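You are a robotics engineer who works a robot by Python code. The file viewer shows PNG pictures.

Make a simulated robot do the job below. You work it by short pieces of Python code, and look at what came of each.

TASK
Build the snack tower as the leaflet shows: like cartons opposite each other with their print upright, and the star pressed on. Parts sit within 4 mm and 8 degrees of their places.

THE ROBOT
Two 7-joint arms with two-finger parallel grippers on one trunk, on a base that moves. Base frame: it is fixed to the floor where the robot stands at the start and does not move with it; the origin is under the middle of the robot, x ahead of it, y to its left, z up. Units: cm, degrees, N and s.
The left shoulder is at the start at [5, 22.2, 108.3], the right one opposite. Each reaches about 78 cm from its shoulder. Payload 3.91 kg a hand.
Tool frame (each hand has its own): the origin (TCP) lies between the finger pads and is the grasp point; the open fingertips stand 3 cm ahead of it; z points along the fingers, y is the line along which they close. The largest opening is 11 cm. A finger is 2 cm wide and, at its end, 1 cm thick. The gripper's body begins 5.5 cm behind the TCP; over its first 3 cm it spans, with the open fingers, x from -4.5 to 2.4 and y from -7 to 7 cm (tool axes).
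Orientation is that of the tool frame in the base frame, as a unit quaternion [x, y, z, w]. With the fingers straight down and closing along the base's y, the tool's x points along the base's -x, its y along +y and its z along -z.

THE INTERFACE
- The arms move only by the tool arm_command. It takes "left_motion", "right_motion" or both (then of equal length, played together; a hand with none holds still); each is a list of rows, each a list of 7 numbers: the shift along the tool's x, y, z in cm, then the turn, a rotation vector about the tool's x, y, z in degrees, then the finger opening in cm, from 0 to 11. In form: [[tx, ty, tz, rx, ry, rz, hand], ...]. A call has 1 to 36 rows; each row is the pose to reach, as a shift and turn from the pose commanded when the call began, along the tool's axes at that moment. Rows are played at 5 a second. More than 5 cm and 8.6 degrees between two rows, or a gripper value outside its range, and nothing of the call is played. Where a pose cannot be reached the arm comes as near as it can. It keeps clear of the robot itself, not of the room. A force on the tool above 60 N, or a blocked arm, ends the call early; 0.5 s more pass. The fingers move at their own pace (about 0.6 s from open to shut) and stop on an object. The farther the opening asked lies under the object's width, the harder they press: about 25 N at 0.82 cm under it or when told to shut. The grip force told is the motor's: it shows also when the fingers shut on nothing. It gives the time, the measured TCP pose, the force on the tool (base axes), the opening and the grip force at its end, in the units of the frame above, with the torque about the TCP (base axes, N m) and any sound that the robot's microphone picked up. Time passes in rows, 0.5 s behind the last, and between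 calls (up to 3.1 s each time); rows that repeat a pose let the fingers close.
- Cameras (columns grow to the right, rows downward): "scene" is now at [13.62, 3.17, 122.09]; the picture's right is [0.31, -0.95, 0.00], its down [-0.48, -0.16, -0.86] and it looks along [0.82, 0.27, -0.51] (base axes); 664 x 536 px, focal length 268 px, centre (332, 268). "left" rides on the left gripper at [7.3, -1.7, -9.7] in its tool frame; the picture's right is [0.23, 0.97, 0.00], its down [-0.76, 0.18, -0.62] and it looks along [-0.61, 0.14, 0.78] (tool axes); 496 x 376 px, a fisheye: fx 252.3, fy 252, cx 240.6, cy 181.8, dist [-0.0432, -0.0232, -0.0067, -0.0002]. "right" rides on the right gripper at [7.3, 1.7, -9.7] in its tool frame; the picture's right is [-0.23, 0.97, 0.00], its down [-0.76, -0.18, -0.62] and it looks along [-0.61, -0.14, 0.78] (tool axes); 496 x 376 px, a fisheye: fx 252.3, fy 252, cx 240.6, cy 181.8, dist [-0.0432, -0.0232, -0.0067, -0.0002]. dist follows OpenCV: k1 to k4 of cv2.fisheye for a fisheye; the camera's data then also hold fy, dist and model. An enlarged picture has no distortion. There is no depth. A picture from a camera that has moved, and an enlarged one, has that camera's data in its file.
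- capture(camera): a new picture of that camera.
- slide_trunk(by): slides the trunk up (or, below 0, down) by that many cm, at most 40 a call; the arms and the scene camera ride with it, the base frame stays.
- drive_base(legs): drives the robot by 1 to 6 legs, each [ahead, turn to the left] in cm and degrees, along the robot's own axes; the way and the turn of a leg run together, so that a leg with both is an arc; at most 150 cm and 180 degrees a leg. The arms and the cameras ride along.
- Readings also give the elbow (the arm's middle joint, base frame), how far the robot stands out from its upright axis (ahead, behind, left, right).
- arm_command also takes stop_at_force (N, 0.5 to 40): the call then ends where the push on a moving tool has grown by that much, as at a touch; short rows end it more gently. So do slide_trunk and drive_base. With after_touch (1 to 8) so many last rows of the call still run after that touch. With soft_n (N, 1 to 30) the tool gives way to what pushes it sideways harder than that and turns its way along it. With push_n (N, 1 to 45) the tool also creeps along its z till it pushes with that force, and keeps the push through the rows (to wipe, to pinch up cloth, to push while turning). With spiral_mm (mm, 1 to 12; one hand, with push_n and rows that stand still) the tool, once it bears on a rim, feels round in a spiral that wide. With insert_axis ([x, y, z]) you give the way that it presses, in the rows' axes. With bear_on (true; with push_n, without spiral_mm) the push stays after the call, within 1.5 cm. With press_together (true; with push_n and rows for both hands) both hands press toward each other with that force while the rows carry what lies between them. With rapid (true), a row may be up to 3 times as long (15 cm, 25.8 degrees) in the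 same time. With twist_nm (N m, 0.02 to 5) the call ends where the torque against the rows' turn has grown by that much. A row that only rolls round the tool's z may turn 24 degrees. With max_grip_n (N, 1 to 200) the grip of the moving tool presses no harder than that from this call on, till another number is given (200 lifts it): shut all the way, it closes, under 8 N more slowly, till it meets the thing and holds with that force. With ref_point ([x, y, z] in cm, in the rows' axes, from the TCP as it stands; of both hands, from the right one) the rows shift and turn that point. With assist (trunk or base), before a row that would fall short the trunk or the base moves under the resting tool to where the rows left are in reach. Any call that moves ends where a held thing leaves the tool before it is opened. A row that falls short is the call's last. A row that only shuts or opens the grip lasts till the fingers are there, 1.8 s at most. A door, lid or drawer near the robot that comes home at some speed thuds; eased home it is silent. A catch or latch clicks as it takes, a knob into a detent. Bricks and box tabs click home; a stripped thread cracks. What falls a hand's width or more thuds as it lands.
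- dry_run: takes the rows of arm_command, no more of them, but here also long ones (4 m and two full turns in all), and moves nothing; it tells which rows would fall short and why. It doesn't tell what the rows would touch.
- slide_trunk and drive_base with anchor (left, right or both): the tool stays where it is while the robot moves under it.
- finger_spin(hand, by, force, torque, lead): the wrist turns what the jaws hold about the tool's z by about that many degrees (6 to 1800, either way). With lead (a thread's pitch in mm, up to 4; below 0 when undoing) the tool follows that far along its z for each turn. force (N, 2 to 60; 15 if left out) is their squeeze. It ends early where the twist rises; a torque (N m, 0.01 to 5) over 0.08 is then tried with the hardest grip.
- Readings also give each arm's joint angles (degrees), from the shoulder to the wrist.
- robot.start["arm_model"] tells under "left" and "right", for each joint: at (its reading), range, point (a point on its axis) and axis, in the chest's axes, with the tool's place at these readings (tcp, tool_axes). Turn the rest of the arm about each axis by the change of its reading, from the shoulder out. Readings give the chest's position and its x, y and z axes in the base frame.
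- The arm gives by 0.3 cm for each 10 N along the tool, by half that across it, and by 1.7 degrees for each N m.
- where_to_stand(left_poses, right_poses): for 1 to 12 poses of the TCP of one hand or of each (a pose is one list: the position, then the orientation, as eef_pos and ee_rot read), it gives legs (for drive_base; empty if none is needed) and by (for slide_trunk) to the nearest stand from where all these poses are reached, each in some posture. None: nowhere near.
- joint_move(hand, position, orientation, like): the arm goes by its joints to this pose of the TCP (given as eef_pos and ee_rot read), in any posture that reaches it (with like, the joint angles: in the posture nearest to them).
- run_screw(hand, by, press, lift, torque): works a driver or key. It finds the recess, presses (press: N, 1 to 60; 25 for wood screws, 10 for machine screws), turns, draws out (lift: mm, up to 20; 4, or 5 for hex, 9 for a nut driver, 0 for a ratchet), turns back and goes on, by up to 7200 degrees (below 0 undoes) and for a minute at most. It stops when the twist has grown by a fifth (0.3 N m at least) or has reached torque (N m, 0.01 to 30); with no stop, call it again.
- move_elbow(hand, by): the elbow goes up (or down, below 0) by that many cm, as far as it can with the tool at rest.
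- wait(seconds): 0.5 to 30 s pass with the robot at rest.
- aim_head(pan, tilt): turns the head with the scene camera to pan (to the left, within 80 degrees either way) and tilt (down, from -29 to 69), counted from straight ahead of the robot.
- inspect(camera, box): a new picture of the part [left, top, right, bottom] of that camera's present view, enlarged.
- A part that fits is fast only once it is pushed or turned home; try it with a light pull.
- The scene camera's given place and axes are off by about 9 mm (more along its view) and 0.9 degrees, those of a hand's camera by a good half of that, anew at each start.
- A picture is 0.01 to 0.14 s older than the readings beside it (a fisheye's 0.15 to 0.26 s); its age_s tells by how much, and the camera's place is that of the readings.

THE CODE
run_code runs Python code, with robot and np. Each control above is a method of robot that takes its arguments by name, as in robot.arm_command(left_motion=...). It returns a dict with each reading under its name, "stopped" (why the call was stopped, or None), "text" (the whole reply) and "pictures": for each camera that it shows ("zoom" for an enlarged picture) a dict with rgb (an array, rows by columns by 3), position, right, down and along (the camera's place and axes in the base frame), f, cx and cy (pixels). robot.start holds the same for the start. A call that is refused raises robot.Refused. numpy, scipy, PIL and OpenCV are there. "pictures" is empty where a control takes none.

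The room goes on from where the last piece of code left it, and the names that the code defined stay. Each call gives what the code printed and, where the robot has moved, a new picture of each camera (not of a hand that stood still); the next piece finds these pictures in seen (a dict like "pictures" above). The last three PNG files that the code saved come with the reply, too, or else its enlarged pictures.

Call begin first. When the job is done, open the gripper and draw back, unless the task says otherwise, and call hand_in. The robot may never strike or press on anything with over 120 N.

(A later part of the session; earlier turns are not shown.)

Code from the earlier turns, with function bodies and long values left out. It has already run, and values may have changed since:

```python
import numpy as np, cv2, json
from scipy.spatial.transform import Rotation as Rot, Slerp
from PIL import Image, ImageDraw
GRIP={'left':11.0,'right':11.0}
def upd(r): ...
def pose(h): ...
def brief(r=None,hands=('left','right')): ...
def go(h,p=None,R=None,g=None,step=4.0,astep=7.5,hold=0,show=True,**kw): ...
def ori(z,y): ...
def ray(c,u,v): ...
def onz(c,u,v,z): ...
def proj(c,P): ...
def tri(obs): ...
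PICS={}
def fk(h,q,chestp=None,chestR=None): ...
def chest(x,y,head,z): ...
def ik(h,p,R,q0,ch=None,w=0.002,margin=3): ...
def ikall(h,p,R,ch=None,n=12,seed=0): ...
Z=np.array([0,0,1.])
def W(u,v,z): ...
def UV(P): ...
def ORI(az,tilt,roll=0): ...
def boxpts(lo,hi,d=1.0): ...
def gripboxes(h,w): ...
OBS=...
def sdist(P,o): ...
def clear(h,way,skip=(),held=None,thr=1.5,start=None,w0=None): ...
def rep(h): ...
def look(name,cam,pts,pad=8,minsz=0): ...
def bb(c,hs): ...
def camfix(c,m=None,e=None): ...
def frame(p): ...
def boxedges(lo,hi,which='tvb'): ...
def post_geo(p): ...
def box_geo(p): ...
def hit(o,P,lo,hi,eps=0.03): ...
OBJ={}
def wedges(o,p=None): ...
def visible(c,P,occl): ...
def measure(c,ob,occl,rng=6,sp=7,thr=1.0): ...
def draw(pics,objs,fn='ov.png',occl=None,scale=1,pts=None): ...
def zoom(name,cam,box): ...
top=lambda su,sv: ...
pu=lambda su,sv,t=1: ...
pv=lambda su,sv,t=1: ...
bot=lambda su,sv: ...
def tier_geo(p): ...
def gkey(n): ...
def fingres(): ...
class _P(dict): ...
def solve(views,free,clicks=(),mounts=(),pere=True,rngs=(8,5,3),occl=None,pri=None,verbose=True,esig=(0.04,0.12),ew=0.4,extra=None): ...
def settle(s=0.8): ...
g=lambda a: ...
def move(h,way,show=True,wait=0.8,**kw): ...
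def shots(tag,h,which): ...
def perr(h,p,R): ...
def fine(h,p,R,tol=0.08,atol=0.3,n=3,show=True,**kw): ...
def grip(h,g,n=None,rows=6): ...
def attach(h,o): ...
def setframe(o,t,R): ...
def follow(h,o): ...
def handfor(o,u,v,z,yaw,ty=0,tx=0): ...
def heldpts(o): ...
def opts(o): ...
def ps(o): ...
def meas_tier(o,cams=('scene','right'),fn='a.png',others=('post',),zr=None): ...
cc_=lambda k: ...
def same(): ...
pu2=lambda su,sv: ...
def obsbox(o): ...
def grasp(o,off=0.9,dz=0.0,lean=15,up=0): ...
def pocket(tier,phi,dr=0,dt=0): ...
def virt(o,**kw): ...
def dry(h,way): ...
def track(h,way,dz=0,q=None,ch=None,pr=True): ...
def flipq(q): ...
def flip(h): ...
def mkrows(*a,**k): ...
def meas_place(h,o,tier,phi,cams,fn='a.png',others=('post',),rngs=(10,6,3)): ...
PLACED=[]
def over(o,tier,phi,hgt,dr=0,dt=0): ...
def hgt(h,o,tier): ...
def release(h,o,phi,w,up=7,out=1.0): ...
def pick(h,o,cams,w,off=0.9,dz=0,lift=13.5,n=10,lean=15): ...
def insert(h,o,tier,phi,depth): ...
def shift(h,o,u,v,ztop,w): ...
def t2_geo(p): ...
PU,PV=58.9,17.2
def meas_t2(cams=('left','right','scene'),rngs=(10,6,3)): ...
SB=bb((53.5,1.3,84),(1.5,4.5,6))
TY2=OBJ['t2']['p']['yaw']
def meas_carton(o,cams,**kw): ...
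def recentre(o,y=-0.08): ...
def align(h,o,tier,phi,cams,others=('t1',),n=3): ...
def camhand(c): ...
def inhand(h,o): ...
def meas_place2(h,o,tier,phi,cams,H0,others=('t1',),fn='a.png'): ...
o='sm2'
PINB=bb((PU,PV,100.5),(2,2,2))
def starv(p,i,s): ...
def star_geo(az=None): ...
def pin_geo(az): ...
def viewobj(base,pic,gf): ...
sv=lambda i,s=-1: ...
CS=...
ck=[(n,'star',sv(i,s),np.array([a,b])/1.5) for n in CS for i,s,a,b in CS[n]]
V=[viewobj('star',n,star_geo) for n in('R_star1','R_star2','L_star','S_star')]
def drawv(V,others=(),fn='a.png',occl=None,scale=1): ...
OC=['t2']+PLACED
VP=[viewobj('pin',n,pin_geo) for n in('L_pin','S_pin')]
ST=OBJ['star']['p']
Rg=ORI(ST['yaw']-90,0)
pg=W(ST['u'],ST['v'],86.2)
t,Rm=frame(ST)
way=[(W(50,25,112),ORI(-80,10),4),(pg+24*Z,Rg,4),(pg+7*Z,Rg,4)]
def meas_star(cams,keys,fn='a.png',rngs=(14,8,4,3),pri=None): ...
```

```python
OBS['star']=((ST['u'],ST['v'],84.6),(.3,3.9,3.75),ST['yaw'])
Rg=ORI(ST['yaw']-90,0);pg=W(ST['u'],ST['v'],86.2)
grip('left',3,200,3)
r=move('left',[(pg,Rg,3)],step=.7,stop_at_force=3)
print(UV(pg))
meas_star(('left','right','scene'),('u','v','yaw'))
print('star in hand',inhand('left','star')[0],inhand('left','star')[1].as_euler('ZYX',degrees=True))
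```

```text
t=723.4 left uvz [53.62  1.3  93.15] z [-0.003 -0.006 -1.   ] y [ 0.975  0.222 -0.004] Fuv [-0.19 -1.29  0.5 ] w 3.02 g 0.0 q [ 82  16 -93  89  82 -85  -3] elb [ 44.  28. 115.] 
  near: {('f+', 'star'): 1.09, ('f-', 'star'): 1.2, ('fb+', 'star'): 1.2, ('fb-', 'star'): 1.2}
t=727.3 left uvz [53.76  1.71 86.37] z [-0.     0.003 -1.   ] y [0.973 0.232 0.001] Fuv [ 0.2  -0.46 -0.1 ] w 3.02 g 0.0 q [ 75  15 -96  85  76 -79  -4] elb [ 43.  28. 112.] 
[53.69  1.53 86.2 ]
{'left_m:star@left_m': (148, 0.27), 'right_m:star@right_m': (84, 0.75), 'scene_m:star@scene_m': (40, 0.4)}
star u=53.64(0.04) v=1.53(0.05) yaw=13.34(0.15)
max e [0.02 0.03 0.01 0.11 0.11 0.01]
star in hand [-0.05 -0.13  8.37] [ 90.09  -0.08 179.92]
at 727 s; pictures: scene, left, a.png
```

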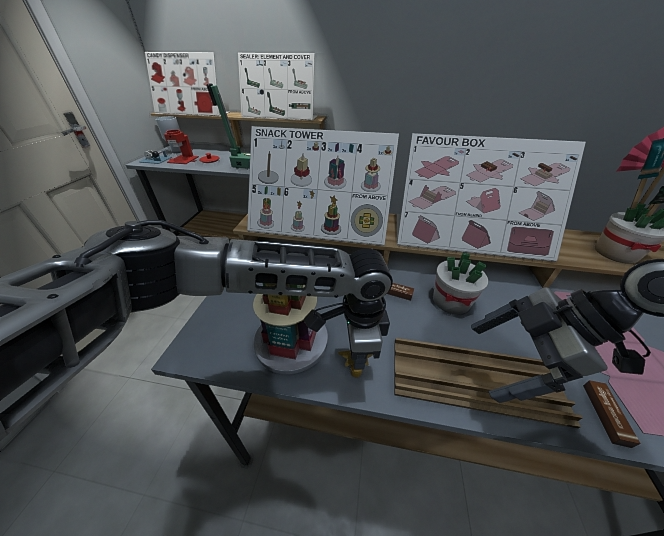

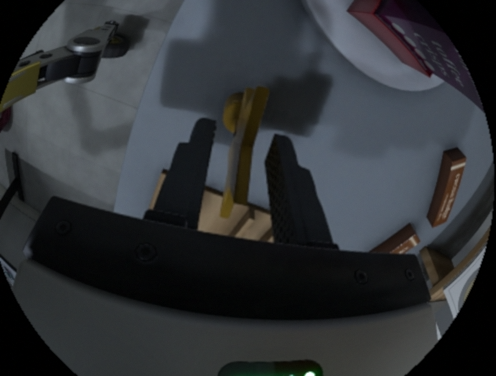

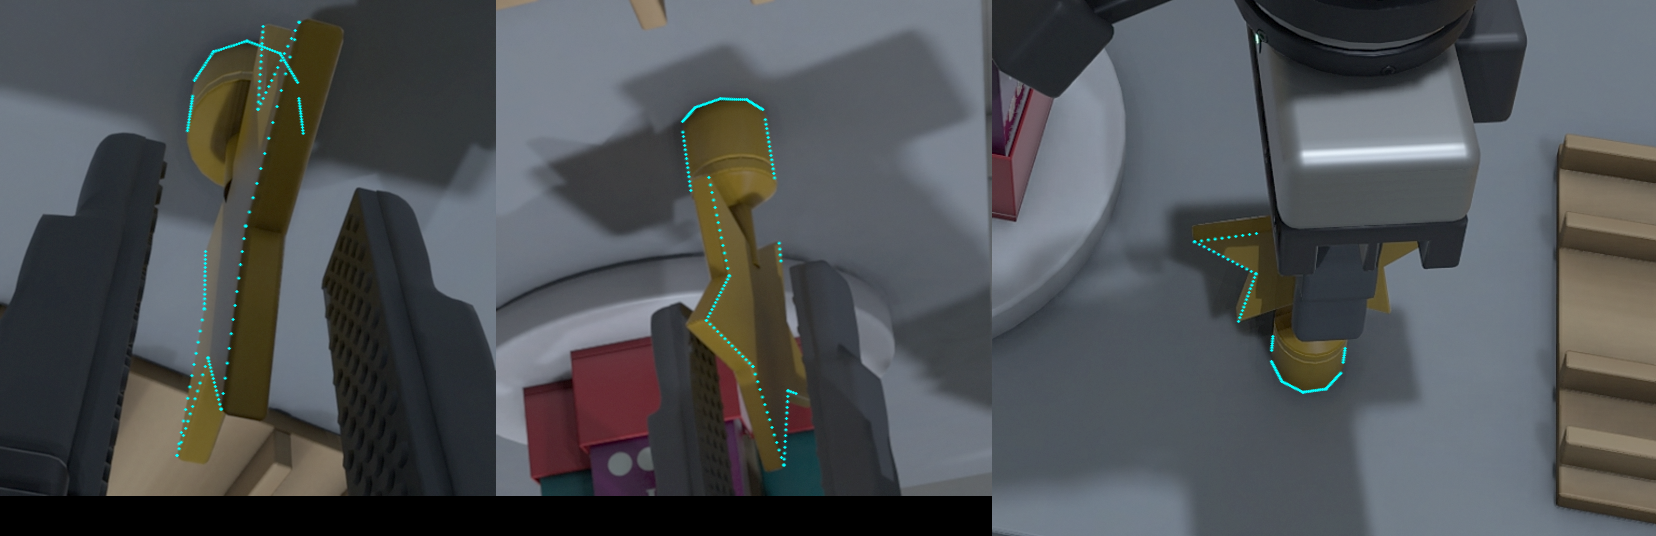

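```python
upd(robot.arm_command(left_motion=[[0,-.1,.2,0,0,0,3],[0,-.1,.2,0,0,0,2],[0,-.1,.2,0,0,0,1.4],[0,-.1,.2,0,0,0,1.0],[0,-.1,.2,0,0,0,1.0]]));GRIP['left']=1.0
grip('left',0,200,4)
attach('left','star');OBJ['star']['hand'][0][1]=0;del OBS['star'],OBS['starcap']
p,R=pose('left')
move('left',[(p+3*Z,R)],step=.7,check=False,stop_at_force=5)
follow('left','star');print(ps('star'))
meas_star(('left','right','scene'),('u','v','z','yaw','tx','ty'))
HS=inhand('left','star');print('star in hand',HS[0],HS[1].as_euler('ZYX',degrees=True))
```

```text
t=730.4 left uvz [53.68  1.45 85.97] z [ 0.001  0.001 -1.   ] y [0.973 0.232 0.002] Fuv [0.34 0.13 0.1 ] w 0.54 g 24.8 q [ 75  15 -96  84  76 -78  -4] elb [ 43.  28. 111.] 
t=732.9 left uvz [53.66  1.4  89.05] z [ 0.001  0.001 -1.   ] y [0.973 0.232 0.002] Fuv [-0.5   0.94 -0.4 ] w 0.54 g 24.7 q [ 77  16 -94  87  78 -82  -3] elb [ 44.  28. 113.] 
u=53.65 v=1.48 z=81.08 yaw=13.34 ty=0.00 tx=0.00
{'left_m:star@left_m': (71, 0.43), 'right_m:star@right_m': (60, 0.37), 'scene_m:star@scene_m': (47, 0.41)}
star u=53.68(0.05) v=1.46(0.06) z=80.95(0.08) yaw=13.56(0.28) tx=0.13(0.27) ty=-0.13(0.17)
max e [0.01 0.01 0.   0.02 0.04 0.02]
star in hand [-0.03 -0.03  8.18] [  89.82    0.02 -179.95]
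at 733 s; pictures: scene, left, a.png
```

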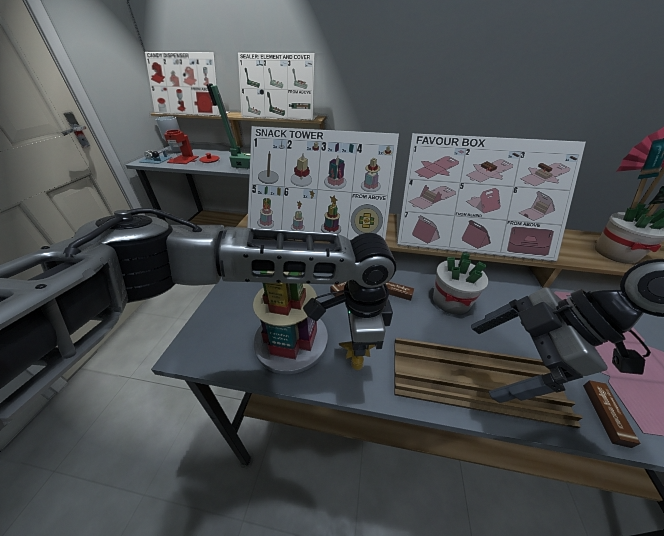

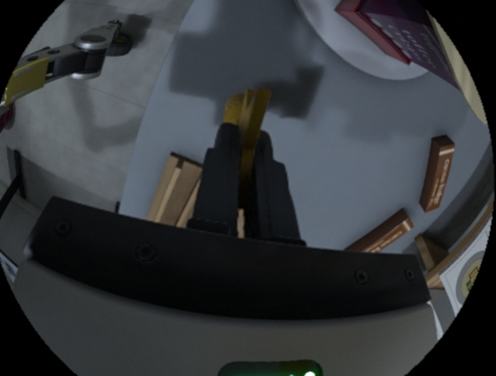

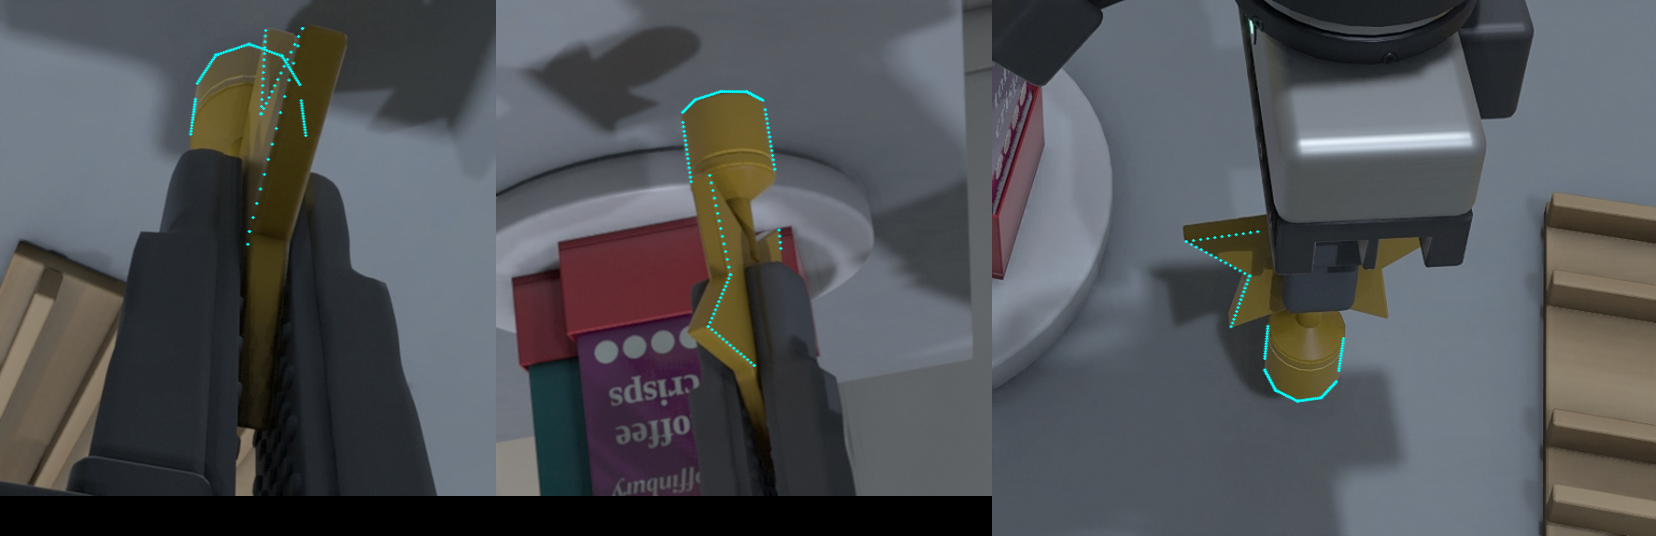

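```python
attach('left','star')
tl,Rl=OBJ['star']['hand'];HP=Rl.apply(np.vstack([boxpts((-1.2,-1.2,0),(1.2,1.2,2.9)),boxpts((-.3,-3.9,2.9),(.3,3.9,10.3))]))+tl
move('left',[handfor('star',53.6,1.4,108,13)],held=HP,step=2.5)
move('right',[(W(55,-8,100),ORI(95,68))])
follow('left','star');look('R_sock','right',bb((ST['u'],ST['v'],ST['z']+1),(1.5,1.5,1.5)),minsz=83)
draw(['R_sock'],[],'b.png',scale=1.5)
move('left',[handfor('star',55,8,106,5),handfor('star',58.9,17.22,104,TY2)],held=HP,step=2.5)
move('right',[(W(58,4,102.5),ORI(92,50))])
move('left',[handfor('star',58.9,17.22,102.6,TY2)],check=False,step=.4,stop_at_force=3)
def meas_top(cams=('left','right','scene'),fn='a.png',pin=True):
    OBJ['star']['hand']=(HS[0].copy(),HS[1]);follow('left','star');names=[];occ=['t2','star']+PLACED
    for cam in cams:
        n=cam+'_m';look(n,cam,np.vstack([bb((ST['u'],ST['v'],ST['z']+3.5),(1.5,3,3.5)),bb((58.9,17.25,97),(3,3,3))]),minsz=83,pad=3);names.append(n)
    VT=[(n,'t2') for n in names];solve(VT,{},occl=occ,rngs=(12,6,3),verbose=False)
    c=PICS['left_m'];c0=camfix(c,e=np.zeros(6));c1=camfix(c);hp,hR=camhand(c);M=lambda c:np.c_[c['right'],c['down'],c['along']];D=M(c1)@M(c0).T
    t,Rm=hp+hR.apply(HS[0]),(hR*HS[1]).as_matrix();setframe('star',c1['position']+D@(t-c0['position']),Rot.from_matrix(D@Rm));print('init',ps('star'))
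    V=[viewobj('star',n,star_geo) for n in names];VP=[viewobj('pin',n,pin_geo) for n in names[1:]] if pin else []
    pri={('star','tx'):(ST['tx'],.3),('star','ty'):(ST['ty'],.3),('star','yaw'):(ST['yaw'],.5),('pin','u'):(58.9,.08),('pin','v'):(17.22,.08)}
    solve(VT+V+VP,{'star':['u','v','z','yaw','tx','ty'],'pin':['u','v']},occl=occ,rngs=(9,5,3),pri=pri)
    drawv(V+VP,['t2'],fn,occl=occ);attach('left','star')
    P=OBJ['pin']['p'];print('star-pin',round(ST['u']-P['u'],2),round(ST['v']-P['v'],2),'bottom z',round(ST['z'],2))
meas_top()
```

```text
t=736.4 left uvz [ 53.51   1.46 116.2 ] z [ 0.003 -0.    -1.   ] y [0.974 0.225 0.003] Fuv [ 0.33 -0.79 -0.4 ] w 0.54 g 24.9 q [ 108   14  -84   83  106 -102   -5] elb [ 43.  28. 129.] 
t=738.6 right uvz [ 55.03  -8.15 100.13] z [-0.083  0.922 -0.378] y [-0.996 -0.089  0.002] Fuv [0.31 0.03 0.7 ] w 10.95 g 0.1 q [ 58  47 -68  92 133 -57 -76] elb [ 33. -43. 109.] 
t=741.4 left uvz [ 59.09  17.05 111.83] z [-0.006 -0.002 -1.   ] y [ 1.    -0.022 -0.006] Fuv [0.65 0.16 0.  ] w 0.54 g 24.9 q [ 101   35  -85   85   98 -102  -40] elb [ 40.  38. 125.] 
t=743.4 right uvz [ 57.65   4.12 102.32] z [-0.026  0.767 -0.641] y [-0.999 -0.037 -0.004] Fuv [0.23 0.56 0.5 ] w 10.95 g 0.1 q [ 79  27 -83  87 112 -51 -44] elb [ 42. -34. 114.] 
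t=745.1 left uvz [ 58.85  17.13 110.93] z [ 0.003 -0.    -1.   ] y [ 1.    -0.024  0.003] Fuv [ 0.18 -0.55 -0.3 ] w 0.54 g 25.2 q [ 100   36  -85   87   97 -101  -40] elb [ 40.  38. 124.] 
init u=58.88 v=17.18 z=102.76 yaw=-1.17 ty=-0.05 tx=0.08
{'left_m:t2': (186, 0.57), 'right_m:t2': (189, 0.5), 'scene_m:t2': (203, 0.38), 'left_m:star@left_m': (64, 0.46), 'right_m:star@right_m': (30, 0.28), 'scene_m:star@scene_m': (92, 0.45), 'right_m:pin@right_m': (6, 0.21), 'scene_m:pin@scene_m': (6, 0.3)}
star u=58.85(0.02) v=17.18(0.02) z=102.74(0.02) yaw=-1.24(0.27) tx=0.18(0.19) ty=-0.04(0.17)
pin u=58.87(0.04) v=17.21(0.04)
max e [0.03 0.03 0.03 0.09 0.08 0.09]
star-pin -0.02 -0.03 bottom z 102.74
at 745 s; pictures: scene, right, left, b.png, a.png
```

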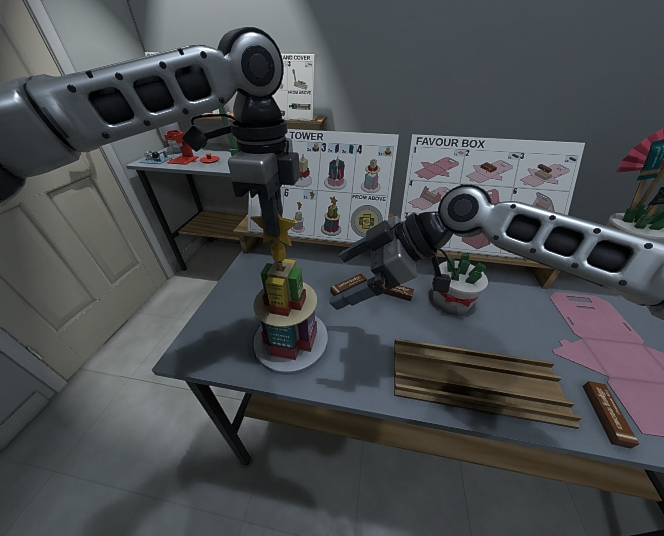

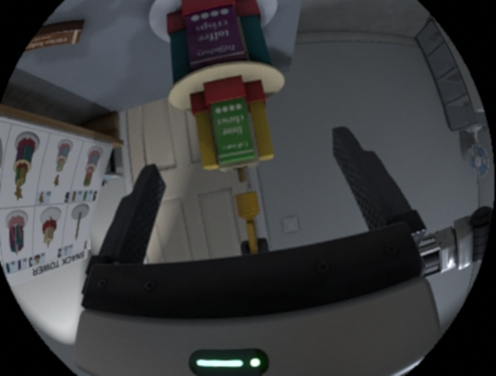

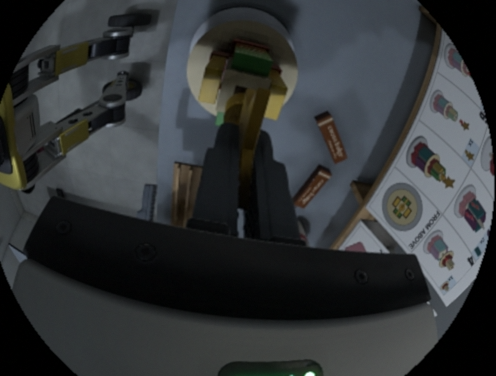

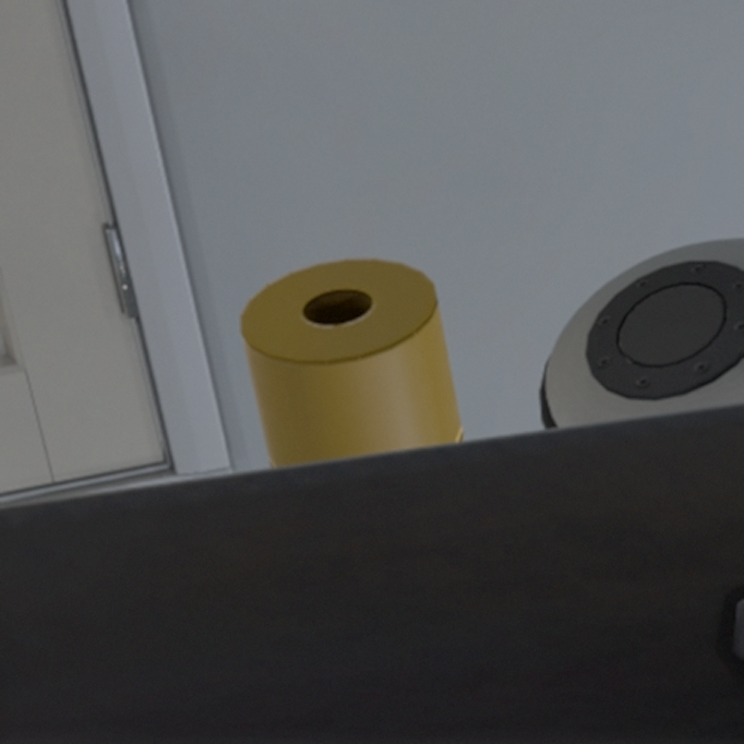

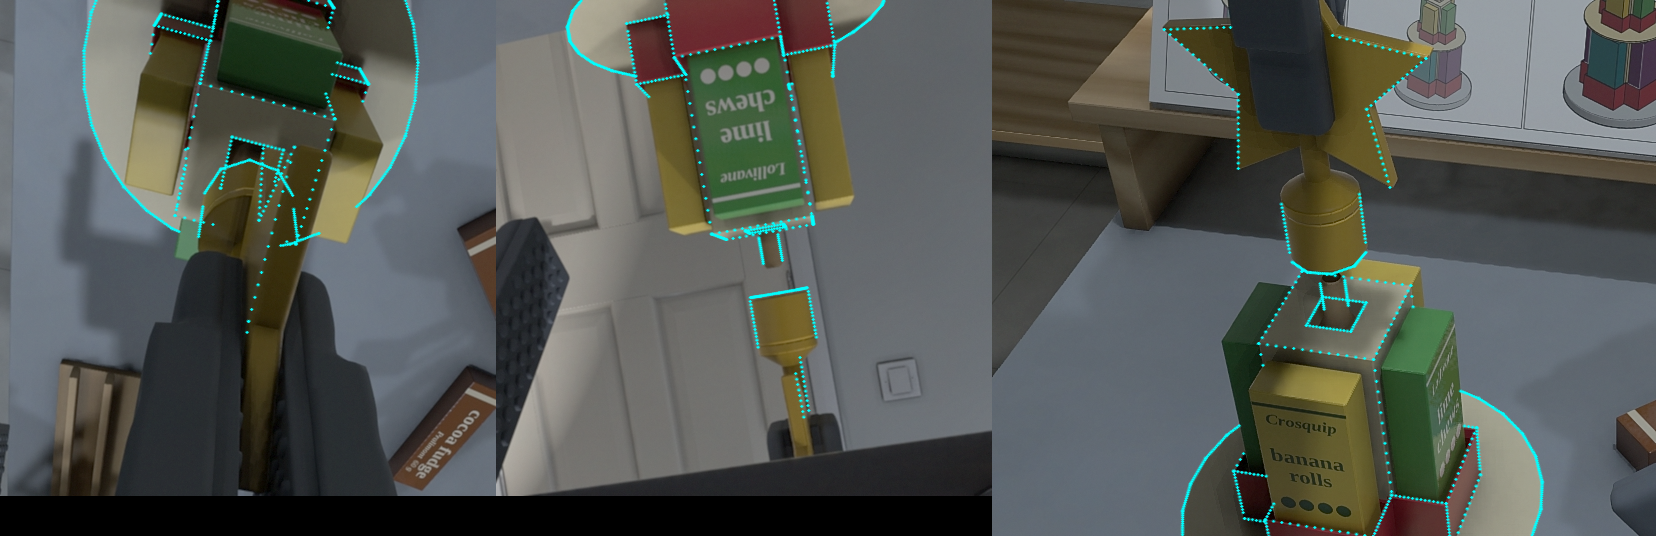

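```python
def down(d,step,force,dx=0,dy=0,**kw):
    n=int(np.ceil(abs(d)/step));rows=[[dx*min(1,3*(i+1)/n),dy*min(1,3*(i+1)/n),d*(i+1)/n,0,0,0,0] for i in range(n)]
    r=upd(robot.arm_command(left_motion=rows,stop_at_force=force,**kw));rep('left');settle(0.8);rep('left');return r
r=down(2.6,0.1,4)
meas_top(pin=False)
```

```text
t=750.6 left uvz [ 58.88  17.32 108.29] z [ 0.003 -0.    -1.   ] y [ 1.    -0.024  0.003] Fuv [ 0.22 -0.36  0.2 ] w 0.54 g 24.5 q [ 98  37 -87  88  96 -98 -39] elb [ 40.  38. 123.] 
t=751.4 left uvz [ 58.88  17.33 108.29] z [ 0.003 -0.    -1.   ] y [ 1.    -0.024  0.003] Fuv [ 0.3  -0.48  0.  ] w 0.54 g 24.9 q [ 98  37 -87  88  96 -98 -39] elb [ 40.  39. 123.] 
init u=58.85 v=17.19 z=100.04 yaw=-1.27 ty=0.07 tx=0.14
{'left_m:t2': (196, 0.38), 'right_m:t2': (212, 0.46), 'scene_m:t2': (214, 0.46), 'left_m:star@left_m': (64, 0.49), 'right_m:star@right_m': (41, 0.54), 'scene_m:star@scene_m': (89, 0.36)}
star u=58.84(0.02) v=17.26(0.02) z=100.09(0.02) yaw=-1.18(0.22) tx=0.08(0.18) ty=0.05(0.17)
pin u=58.90(0.08) v=17.22(0.08)
max e [0.07 0.06 0.03 0.15 0.19 0.14]
star-pin -0.06 0.04 bottom z 100.09
at 751 s; pictures: scene, left, a.png
```

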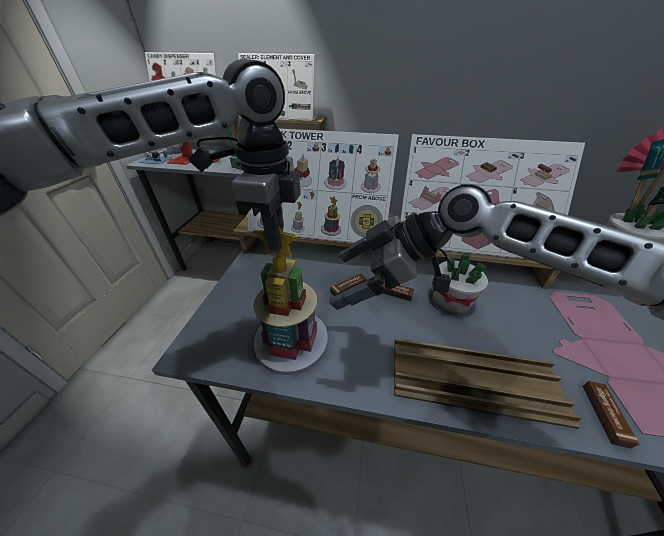

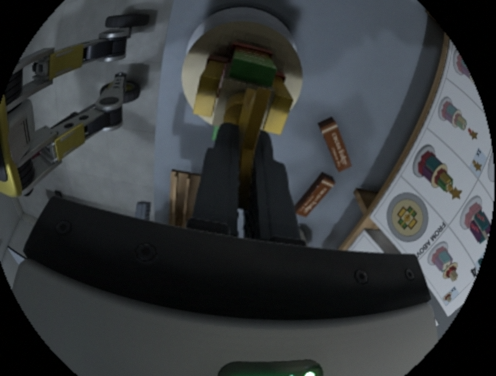

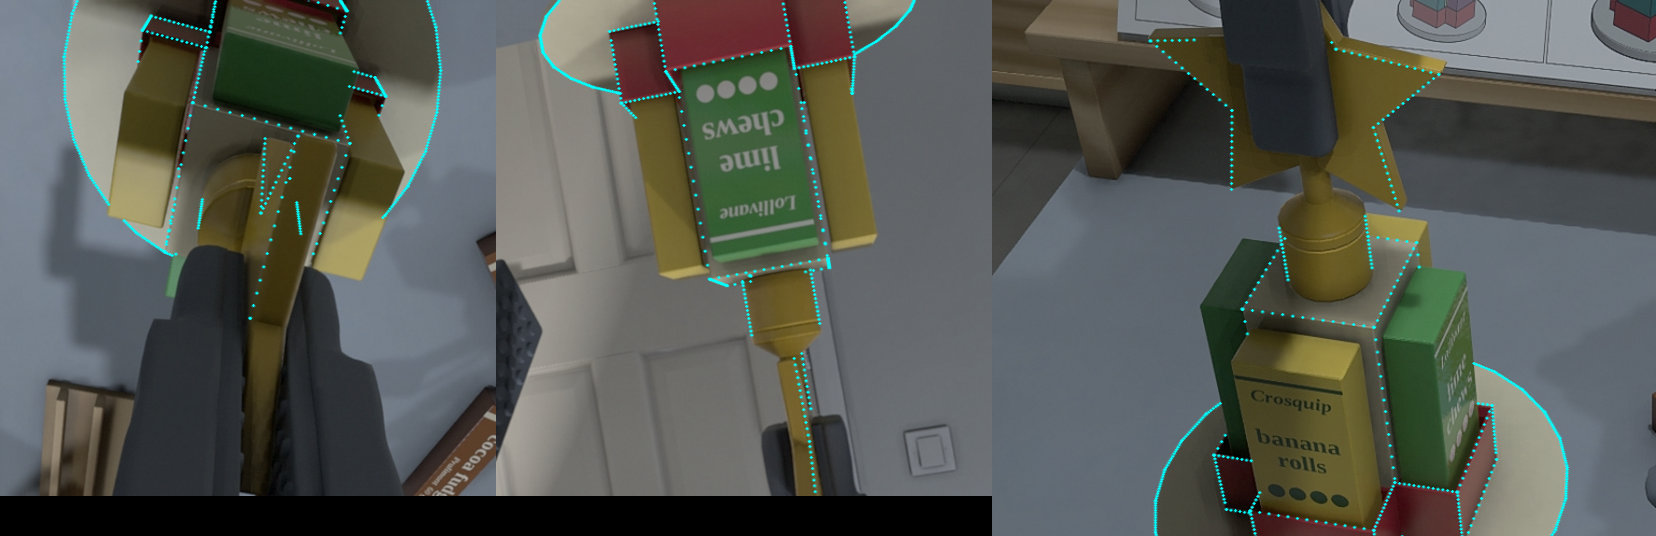

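```python
r=down(0.9,0.05,15)
print(r['text'])
meas_top(pin=False);print(inhand('left','star')[0])
```

```text
t=755.3 left uvz [ 58.94  17.24 108.47] z [ 0.003 -0.    -1.   ] y [ 1.    -0.024  0.003] Fuv [-0.34  0.28 -0.1 ] w 0.54 g 25.0 q [ 98  37 -87  88  96 -98 -39] elb [ 40.  39. 123.] stopped in row 17 (left hand): the force on the tool changed by as much as was asked; the commanded pose now lies on the row's line, as far along as the tool got heard: snap stopped in row 17 (left hand): the force on the tool changed by as much as was asked; the commanded pose now lies on the row's line, as far along as the tool got
t=756.1 left uvz [ 58.93  17.25 108.47] z [ 0.003 -0.    -1.   ] y [ 1.    -0.024  0.003] Fuv [2.78 0.49 2.1 ] w 0.54 g 25.1 q [ 98  37 -87  88  96 -98 -39] elb [ 40.  39. 123.] 
time: 755.3
left_eef_pos: [53.55, 30.06, 108.47]
left_ee_rot: [0.632, 0.775, 0.001, 0.001]
left_ft_force: [-0.4, 0.2, -0.1]
left_wrist_torque: [0.05, 0.01, -0.01]
left_width: 0.54
left_gripper_force: 25.0
left_joint angles: [98.0, 37.0, -86.9, 88.1, 96.1, -98.0, -39.4]
left_elbow: [30.26, 46.66, 122.91]
right_eef_pos: [55.25, 16.96, 102.33]
right_ee_rot: [0.72, -0.55, -0.335, -0.259]
right_ft_force: [-0.7, 0.1, 0.4]
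right_wrist_torque: [-0.01, 0.0, 0.01]
right_width: 10.95
right_gripper_force: 0.0
right_joint angles: [78.7, 27.1, -83.0, 87.4, 112.0, -50.6, -44.2]
right_elbow: [48.17, -23.86, 114.35]
left joints allow a turn about the tool's z of: [130.0, -210.0]
trunk travel left (down, up): [-43.7, 4.5]
robot x, y, heading: [9.72, 1.94, 12.7]
stands out: [54.9, 29.3, 44.9, 40.5]
chest position: [9.66, 2.27, 119.5]
chest axes: [[0.9751, 0.222, 0.0], [-0.222, 0.9751, 0.0], [0.0, 0.0, 1.0]]
head pan, tilt: [10.0, 39.9]
heard: snap
stopped in row 17 (left hand): the force on the tool changed by as much as was asked; the commanded pose now lies on the row's line, as far along as the tool got
init u=58.91 v=17.16 z=100.05 yaw=-1.26 ty=0.01 tx=-0.19
{'left_m:t2': (185, 0.57), 'right_m:t2': (211, 0.54), 'scene_m:t2': (209, 0.46), 'left_m:star@left_m': (66, 0.48), 'right_m:star@right_m': (47, 0.6), 'scene_m:star@scene_m': (100, 0.6)}
star u=58.87(0.02) v=17.24(0.02) z=100.20(0.02) yaw=-1.36(0.24) tx=0.04(0.18) ty=-0.03(0.16)
pin u=58.90(0.08) v=17.22(0.08)
max e [0.08 0.08 0.   0.17 0.21 0.11]
star-pin -0.03 0.02 bottom z 100.2
[ 0.05 -0.07  8.04]
at 756 s; pictures: scene, a.png
```

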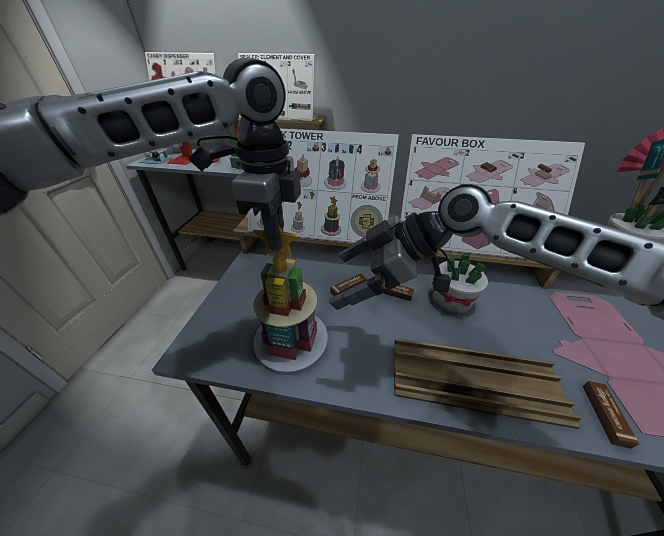

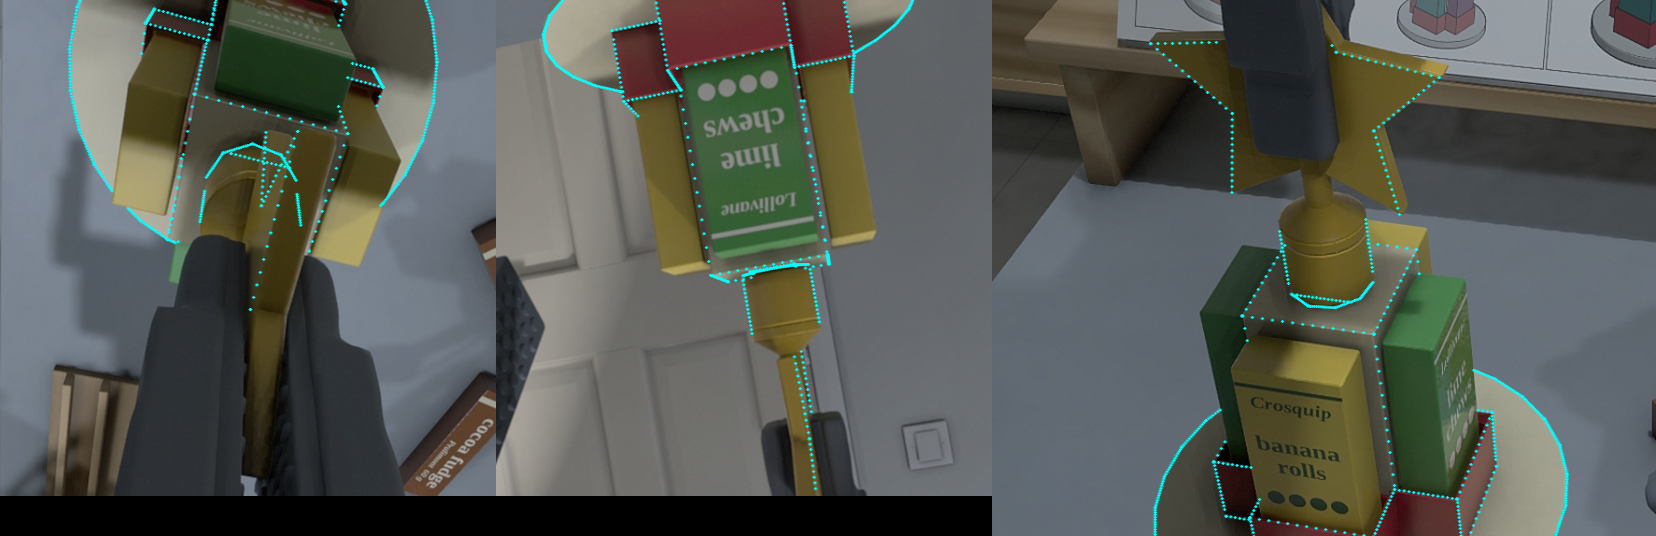

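```python
r=down(-0.5,0.03,4)
print([l for l in r['text'].split('\n') if 'heard' in l or 'stopped' in l])
meas_top(pin=False);print(inhand('left','star')[0])
```

```text
t=758.6 left uvz [ 58.93  17.25 108.47] z [ 0.003 -0.    -1.   ] y [ 1.    -0.024  0.003] Fuv [-0.16 -0.68 -1.  ] w 0.54 g 24.5 q [ 98  37 -87  88  96 -98 -39] elb [ 40.  39. 123.] stopped in row 10 (left hand): the force on the tool changed by as much as was asked; the commanded pose now lies on the row's line, as far along as the tool got stopped in row 10 (left hand): the force on the tool changed by as much as was asked; the commanded pose now lies on the row's line, as far along as the tool got
t=759.4 left uvz [ 58.93  17.25 108.47] z [ 0.003 -0.    -1.   ] y [ 1.    -0.024  0.003] Fuv [ 0.49 -0.52  0.  ] w 0.54 g 25.2 q [ 98  37 -87  88  96 -98 -39] elb [ 40.  39. 123.] 
["stopped in row 10 (left hand): the force on the tool changed by as much as was asked; the commanded pose now lies on the row's line, as far along as the tool got"]
init u=58.93 v=17.16 z=100.05 yaw=-1.27 ty=0.01 tx=-0.19
{'left_m:t2': (184, 0.66), 'right_m:t2': (212, 0.54), 'scene_m:t2': (209, 0.5), 'left_m:star@left_m': (64, 0.42), 'right_m:star@right_m': (47, 0.5), 'scene_m:star@scene_m': (100, 0.54)}
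star u=58.87(0.02) v=17.24(0.02) z=100.19(0.02) yaw=-1.33(0.23) tx=0.02(0.18) ty=0.01(0.15)
pin u=58.90(0.08) v=17.22(0.08)
max e [0.08 0.08 0.   0.17 0.22 0.1 ]
star-pin -0.03 0.02 bottom z 100.19
[ 0.05 -0.09  8.05]
at 759 s; pictures: scene, a.png
```

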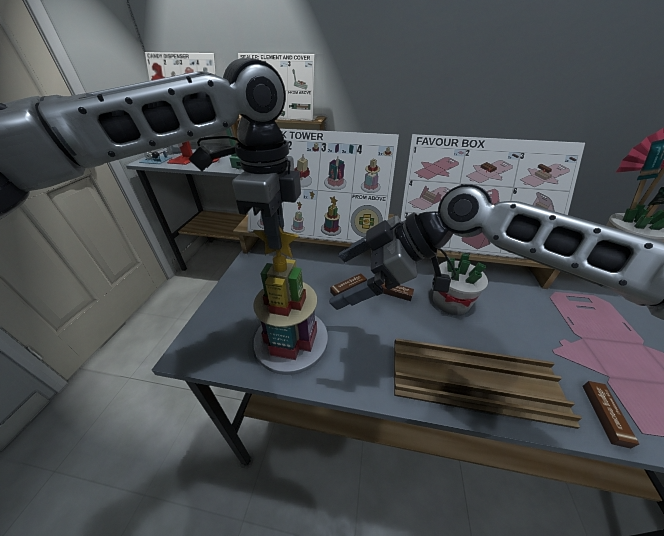

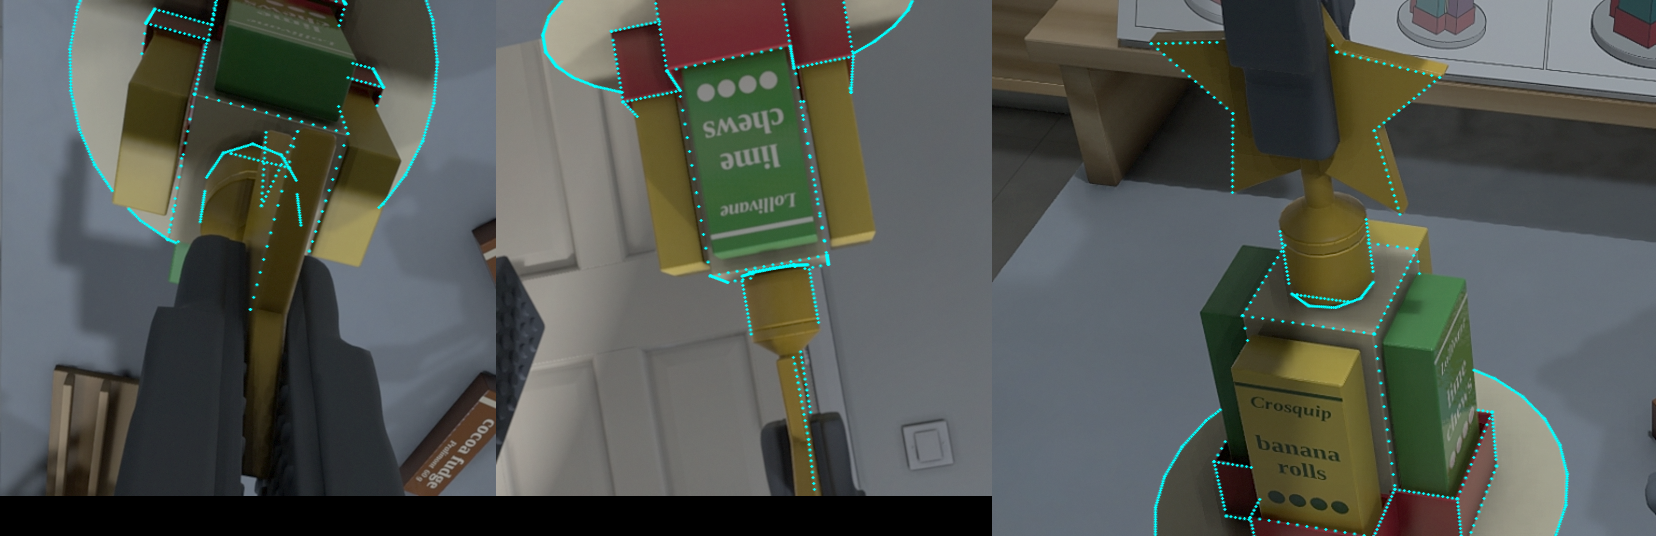

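```python
grip('left',4,rows=4)
p,R=pose('left')
move('left',[(p+7.5*Z,R)],step=1.2,check=False,stop_at_force=3)
OBS['star']=((58.88,17.23,105.4),(1.2,3.9,5.2),TY2)
move('left',[(W(55,30,116),ORI(-80,10),8),(W(52,38,106),ORI(-65,30),11)])
move('right',[(W(55,-4,104),ORI(72,35))])
ALL=np.vstack([bb((58.9,17.25,90),(5,5,10.5)),W(58.9,17.25,110.5)]);names=[]
def shot(tag,cam):
    look(tag+'lo',cam,bb((58.9,17.25,86),(5,5,6.5)),minsz=83,pad=2);look(tag+'hi',cam,bb((58.9,17.25,101),(3,3.5,9.5)),minsz=83,pad=2);names.extend([tag+'lo',tag+'hi'])
shot('FL1','left');shot('FR1','right');shot('FS','scene')
move('left',[(W(66,35,103),ORI(-125,18))]);shot('FL2','left')
move('right',[(W(65,-2,102),ORI(120,18))]);shot('FR2','right')
PH={'big0':('t1',0),'big1':('t1',180),'big2':('t1',90),'big3':('t1',-90),'sm0':('t2',0),'sm1':('t2',180),'sm2':('t2',90),'sm3':('t2',-90)}
for k,(t,phi) in PH.items():
    a,b=pocket(t,phi);OBJ[k]['p'].update(u=a,v=b,tx=0,ty=0,yaw=phi+180+OBJ[t]['p']['yaw'],z=90.6 if t=='t1' else 99.63,which='tv')
occ=['t1','t2','star']+PLACED
VT=[(n,t) for n in names for t in('t1','t2')]
solve(VT,{'t1':['u','v','z','yaw'],'t2':['u','v','z','yaw']},occl=occ,rngs=(12,6,3),verbose=False)
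VS=[viewobj('star',n,star_geo) for n in names if n.endswith('hi')]
solve([(n,k) for n in names for k in PH]+VS,{**{k:['u','v','z','yaw'] for k in PH},'star':['u','v','z','yaw','tx','ty']},occl=occ,rngs=(10,6,3),pere=False,verbose=False)
for k in('t1','t2','star'): print(k,ps(k))
for k,(t,phi) in PH.items():
    a,b=pocket(t,phi);p=OBJ[k]['p'];print(k,phi,'off mm',np.round([10*(p['u']-a),10*(p['v']-b)],1),'top',round(p['z'],2),'yaw err',round((p['yaw']-OBJ[t]['p']['yaw']-phi)%360-180,1))
draw(['FSlo','FShi'],occ,'a.png')
look('A1','left',ALL,pad=4);look('A2','right',ALL,pad=4)
Image.fromarray(np.hstack([np.rot90(PICS[n]['rgb'],2) for n in('A1','A2')])).save('b.png')
```

```text
t=761.0 left uvz [ 58.77  17.29 108.29] z [ 0.003 -0.    -1.   ] y [ 1.    -0.024  0.003] Fuv [ 0.31  0.44 -0.3 ] w 4.06 g 0.0 q [ 98  37 -87  88  96 -98 -39] elb [ 40.  38. 123.] 
t=765.2 left uvz [ 58.77  17.19 115.73] z [ 0.003 -0.    -1.   ] y [ 1.    -0.024  0.003] Fuv [ 0.05 -0.22  0.6 ] w 4.06 g 0.0 q [ 105   34  -84   83  101 -106  -41] elb [ 40.  37. 126.] 
t=768.1 left uvz [ 52.04  38.14 106.37] z [ 0.213 -0.446 -0.869] y [0.906 0.423 0.005] Fuv [ 0.94  0.09 -0.8 ] w 11.0 g 0.1 q [ 86  85 -80  99 114 -77 -52] elb [ 20.  52. 120.] 
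t=770.1 right uvz [ 55.08  -4.01 104.15] z [ 0.181  0.546 -0.818] y [-0.949  0.315 -0.   ] Fuv [-0.18 -0.78 -0.4 ] w 10.95 g 0.1 q [ 92  40 -92 108  94 -54  -5] elb [ 39. -40. 120.] 
t=773.1 left uvz [ 65.89  35.06 102.8 ] z [-0.178 -0.257 -0.95 ] y [ 0.82  -0.572  0.001] Fuv [ 0.24 -1.18 -0.5 ] w 11.0 g 0.1 q [  89   35  -83   34  100 -103 -123] elb [ 41.  38. 119.] 
t=775.8 right uvz [ 65.01  -1.91 102.18] z [-0.159  0.264 -0.951] y [-0.863 -0.504  0.004] Fuv [-0.37  0.6   0.5 ] w 10.95 g 0.0 q [ 90   7 -89  47 107 -88 -80] elb [ 45. -24. 120.] 
t1 u=58.97 v=17.29 z=79.61 yaw=-1.47 ty=0.03 tx=-0.06
t2 u=58.98 v=17.29 z=91.42 yaw=-1.68 ty=0.17 tx=-0.08
star u=58.95 v=17.29 z=100.21 yaw=-1.41 ty=0.34 tx=-0.01
big0 0 off mm [ 0.7 -0.5] top 90.62 yaw err -0.3
big1 180 off mm [ 0.7 -0.3] top 90.27 yaw err -0.1
big2 90 off mm [ 0.8 -0.1] top 90.6 yaw err -1.2
big3 -90 off mm [ 0.3 -0.2] top 90.71 yaw err -0.4
sm0 0 off mm [ 0.8 -0.6] top 99.66 yaw err -0.1
sm1 180 off mm [-0.1  0.9] top 99.67 yaw err -0.1
sm2 90 off mm [ 1.  -0.6] top 99.68 yaw err -0.1
sm3 -90 off mm [-0.7  0.7] top 99.65 yaw err 0.2
at 776 s; pictures: scene, right, left, a.png, b.png
```

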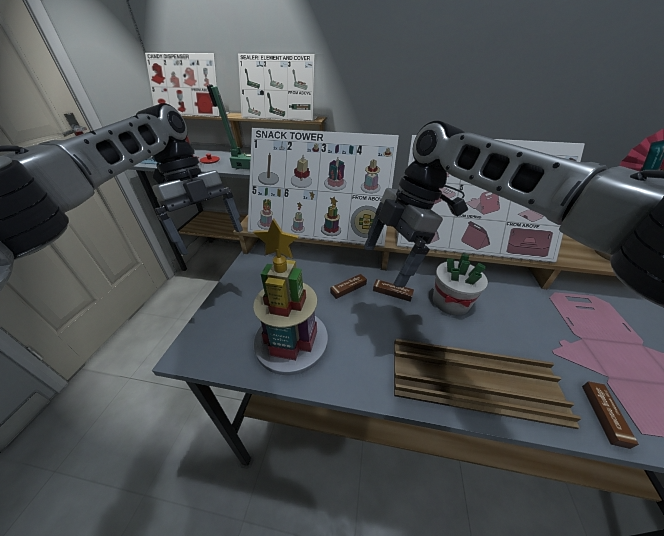

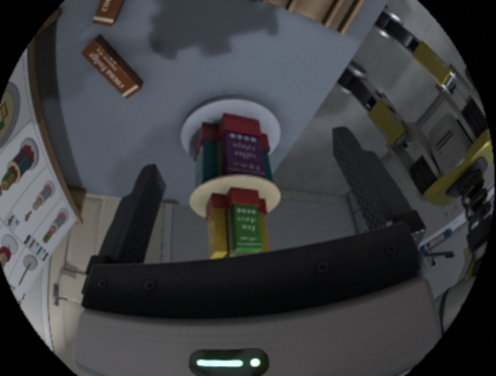

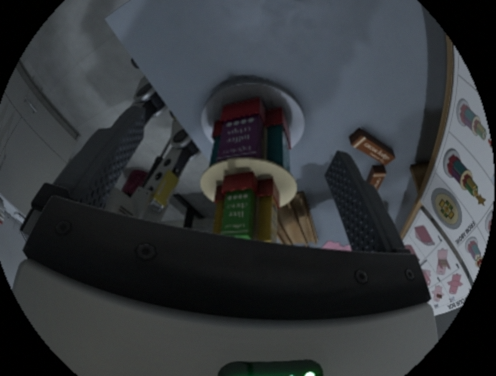

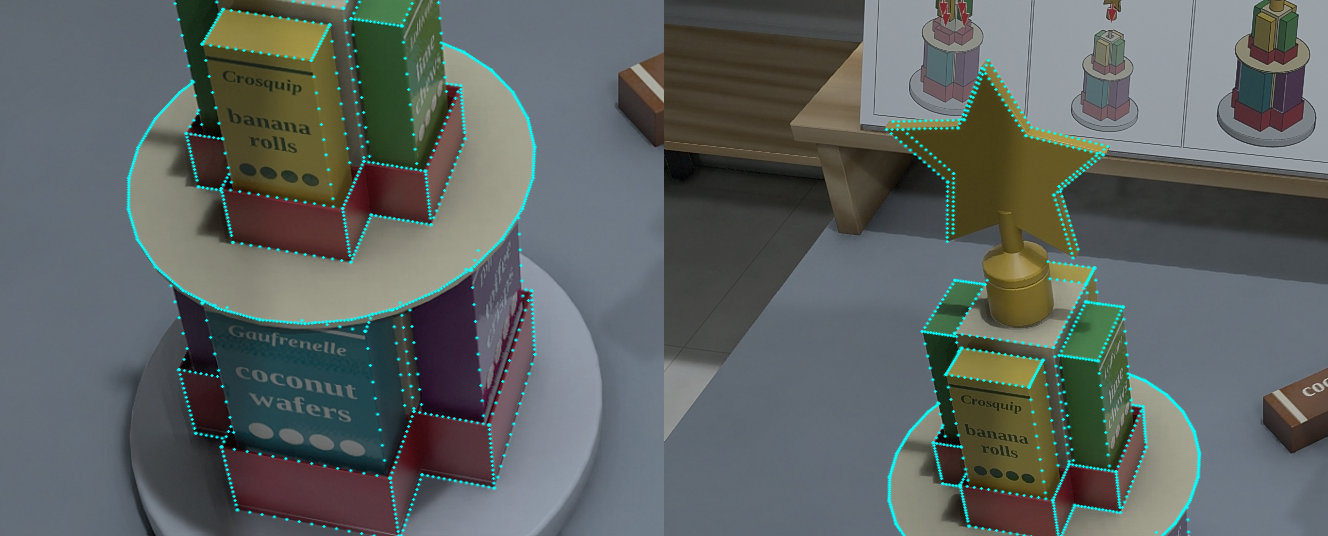

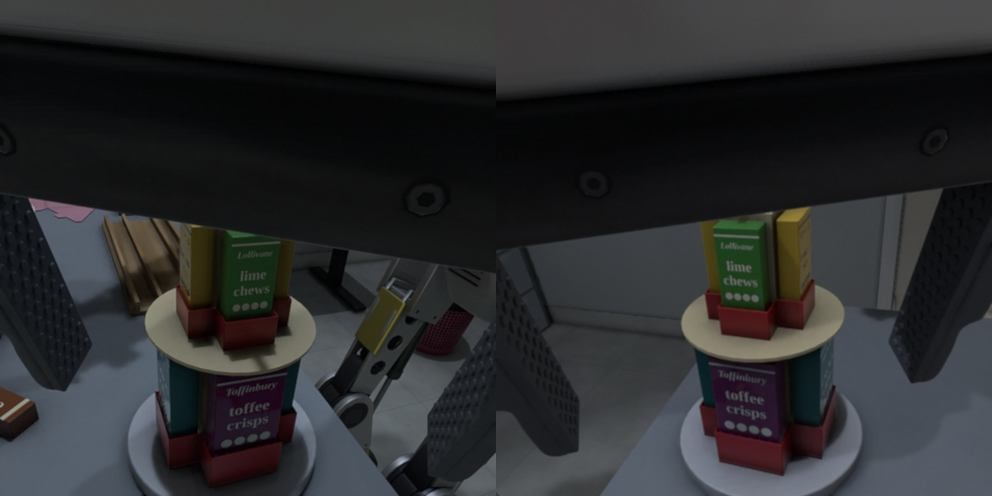

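```python
move('left',[(W(58,40,110),ORI(-70,10),11),(W(46,42,112),ORI(-20,5),11)])
move('right',[(W(58,-14,110),ORI(60,10),11),(W(45,-30,112),ORI(10,5),11)])
settle(2);rep('left');rep('right')
look('END','scene',np.vstack([bb((58.9,17.25,94.5),(9,9,16.5))]),pad=5)
```

```text
t=780.0 left uvz [ 46.17  41.73 111.97] z [ 0.08  -0.024 -0.996] y [0.344 0.939 0.005] Fuv [ 0.35  0.64 -0.9 ] w 11.0 g 0.1 q [  95   85  -73  108   97 -106    4] elb [ 19.  52. 120.] 
t=784.4 right uvz [ 44.87 -29.94 111.81] z [ 0.088  0.018 -0.996] y [-0.175  0.985  0.002] Fuv [-0.54  0.33 -0.8 ] w 10.95 g 0.1 q [ 115   74  -94  122  104 -100   39] elb [ 24. -50. 123.] 
t=786.4 left uvz [ 46.17  41.73 111.97] z [ 0.08  -0.024 -0.996] y [0.344 0.939 0.005] Fuv [-0.55 -0.18 -0.6 ] w 11.0 g 0.1 q [  95   85  -73  108   97 -106    4] elb [ 20.  52. 120.] 
t=786.4 right uvz [ 44.87 -29.94 111.81] z [ 0.086  0.02  -0.996] y [-0.175  0.984  0.004] Fuv [0.14 0.17 0.7 ] w 10.95 g 0.1 q [ 115   74  -94  122  104 -100   39] elb [ 24. -50. 123.]
at 786 s; pictures: scene, right, left, 1360_zoom.png
```

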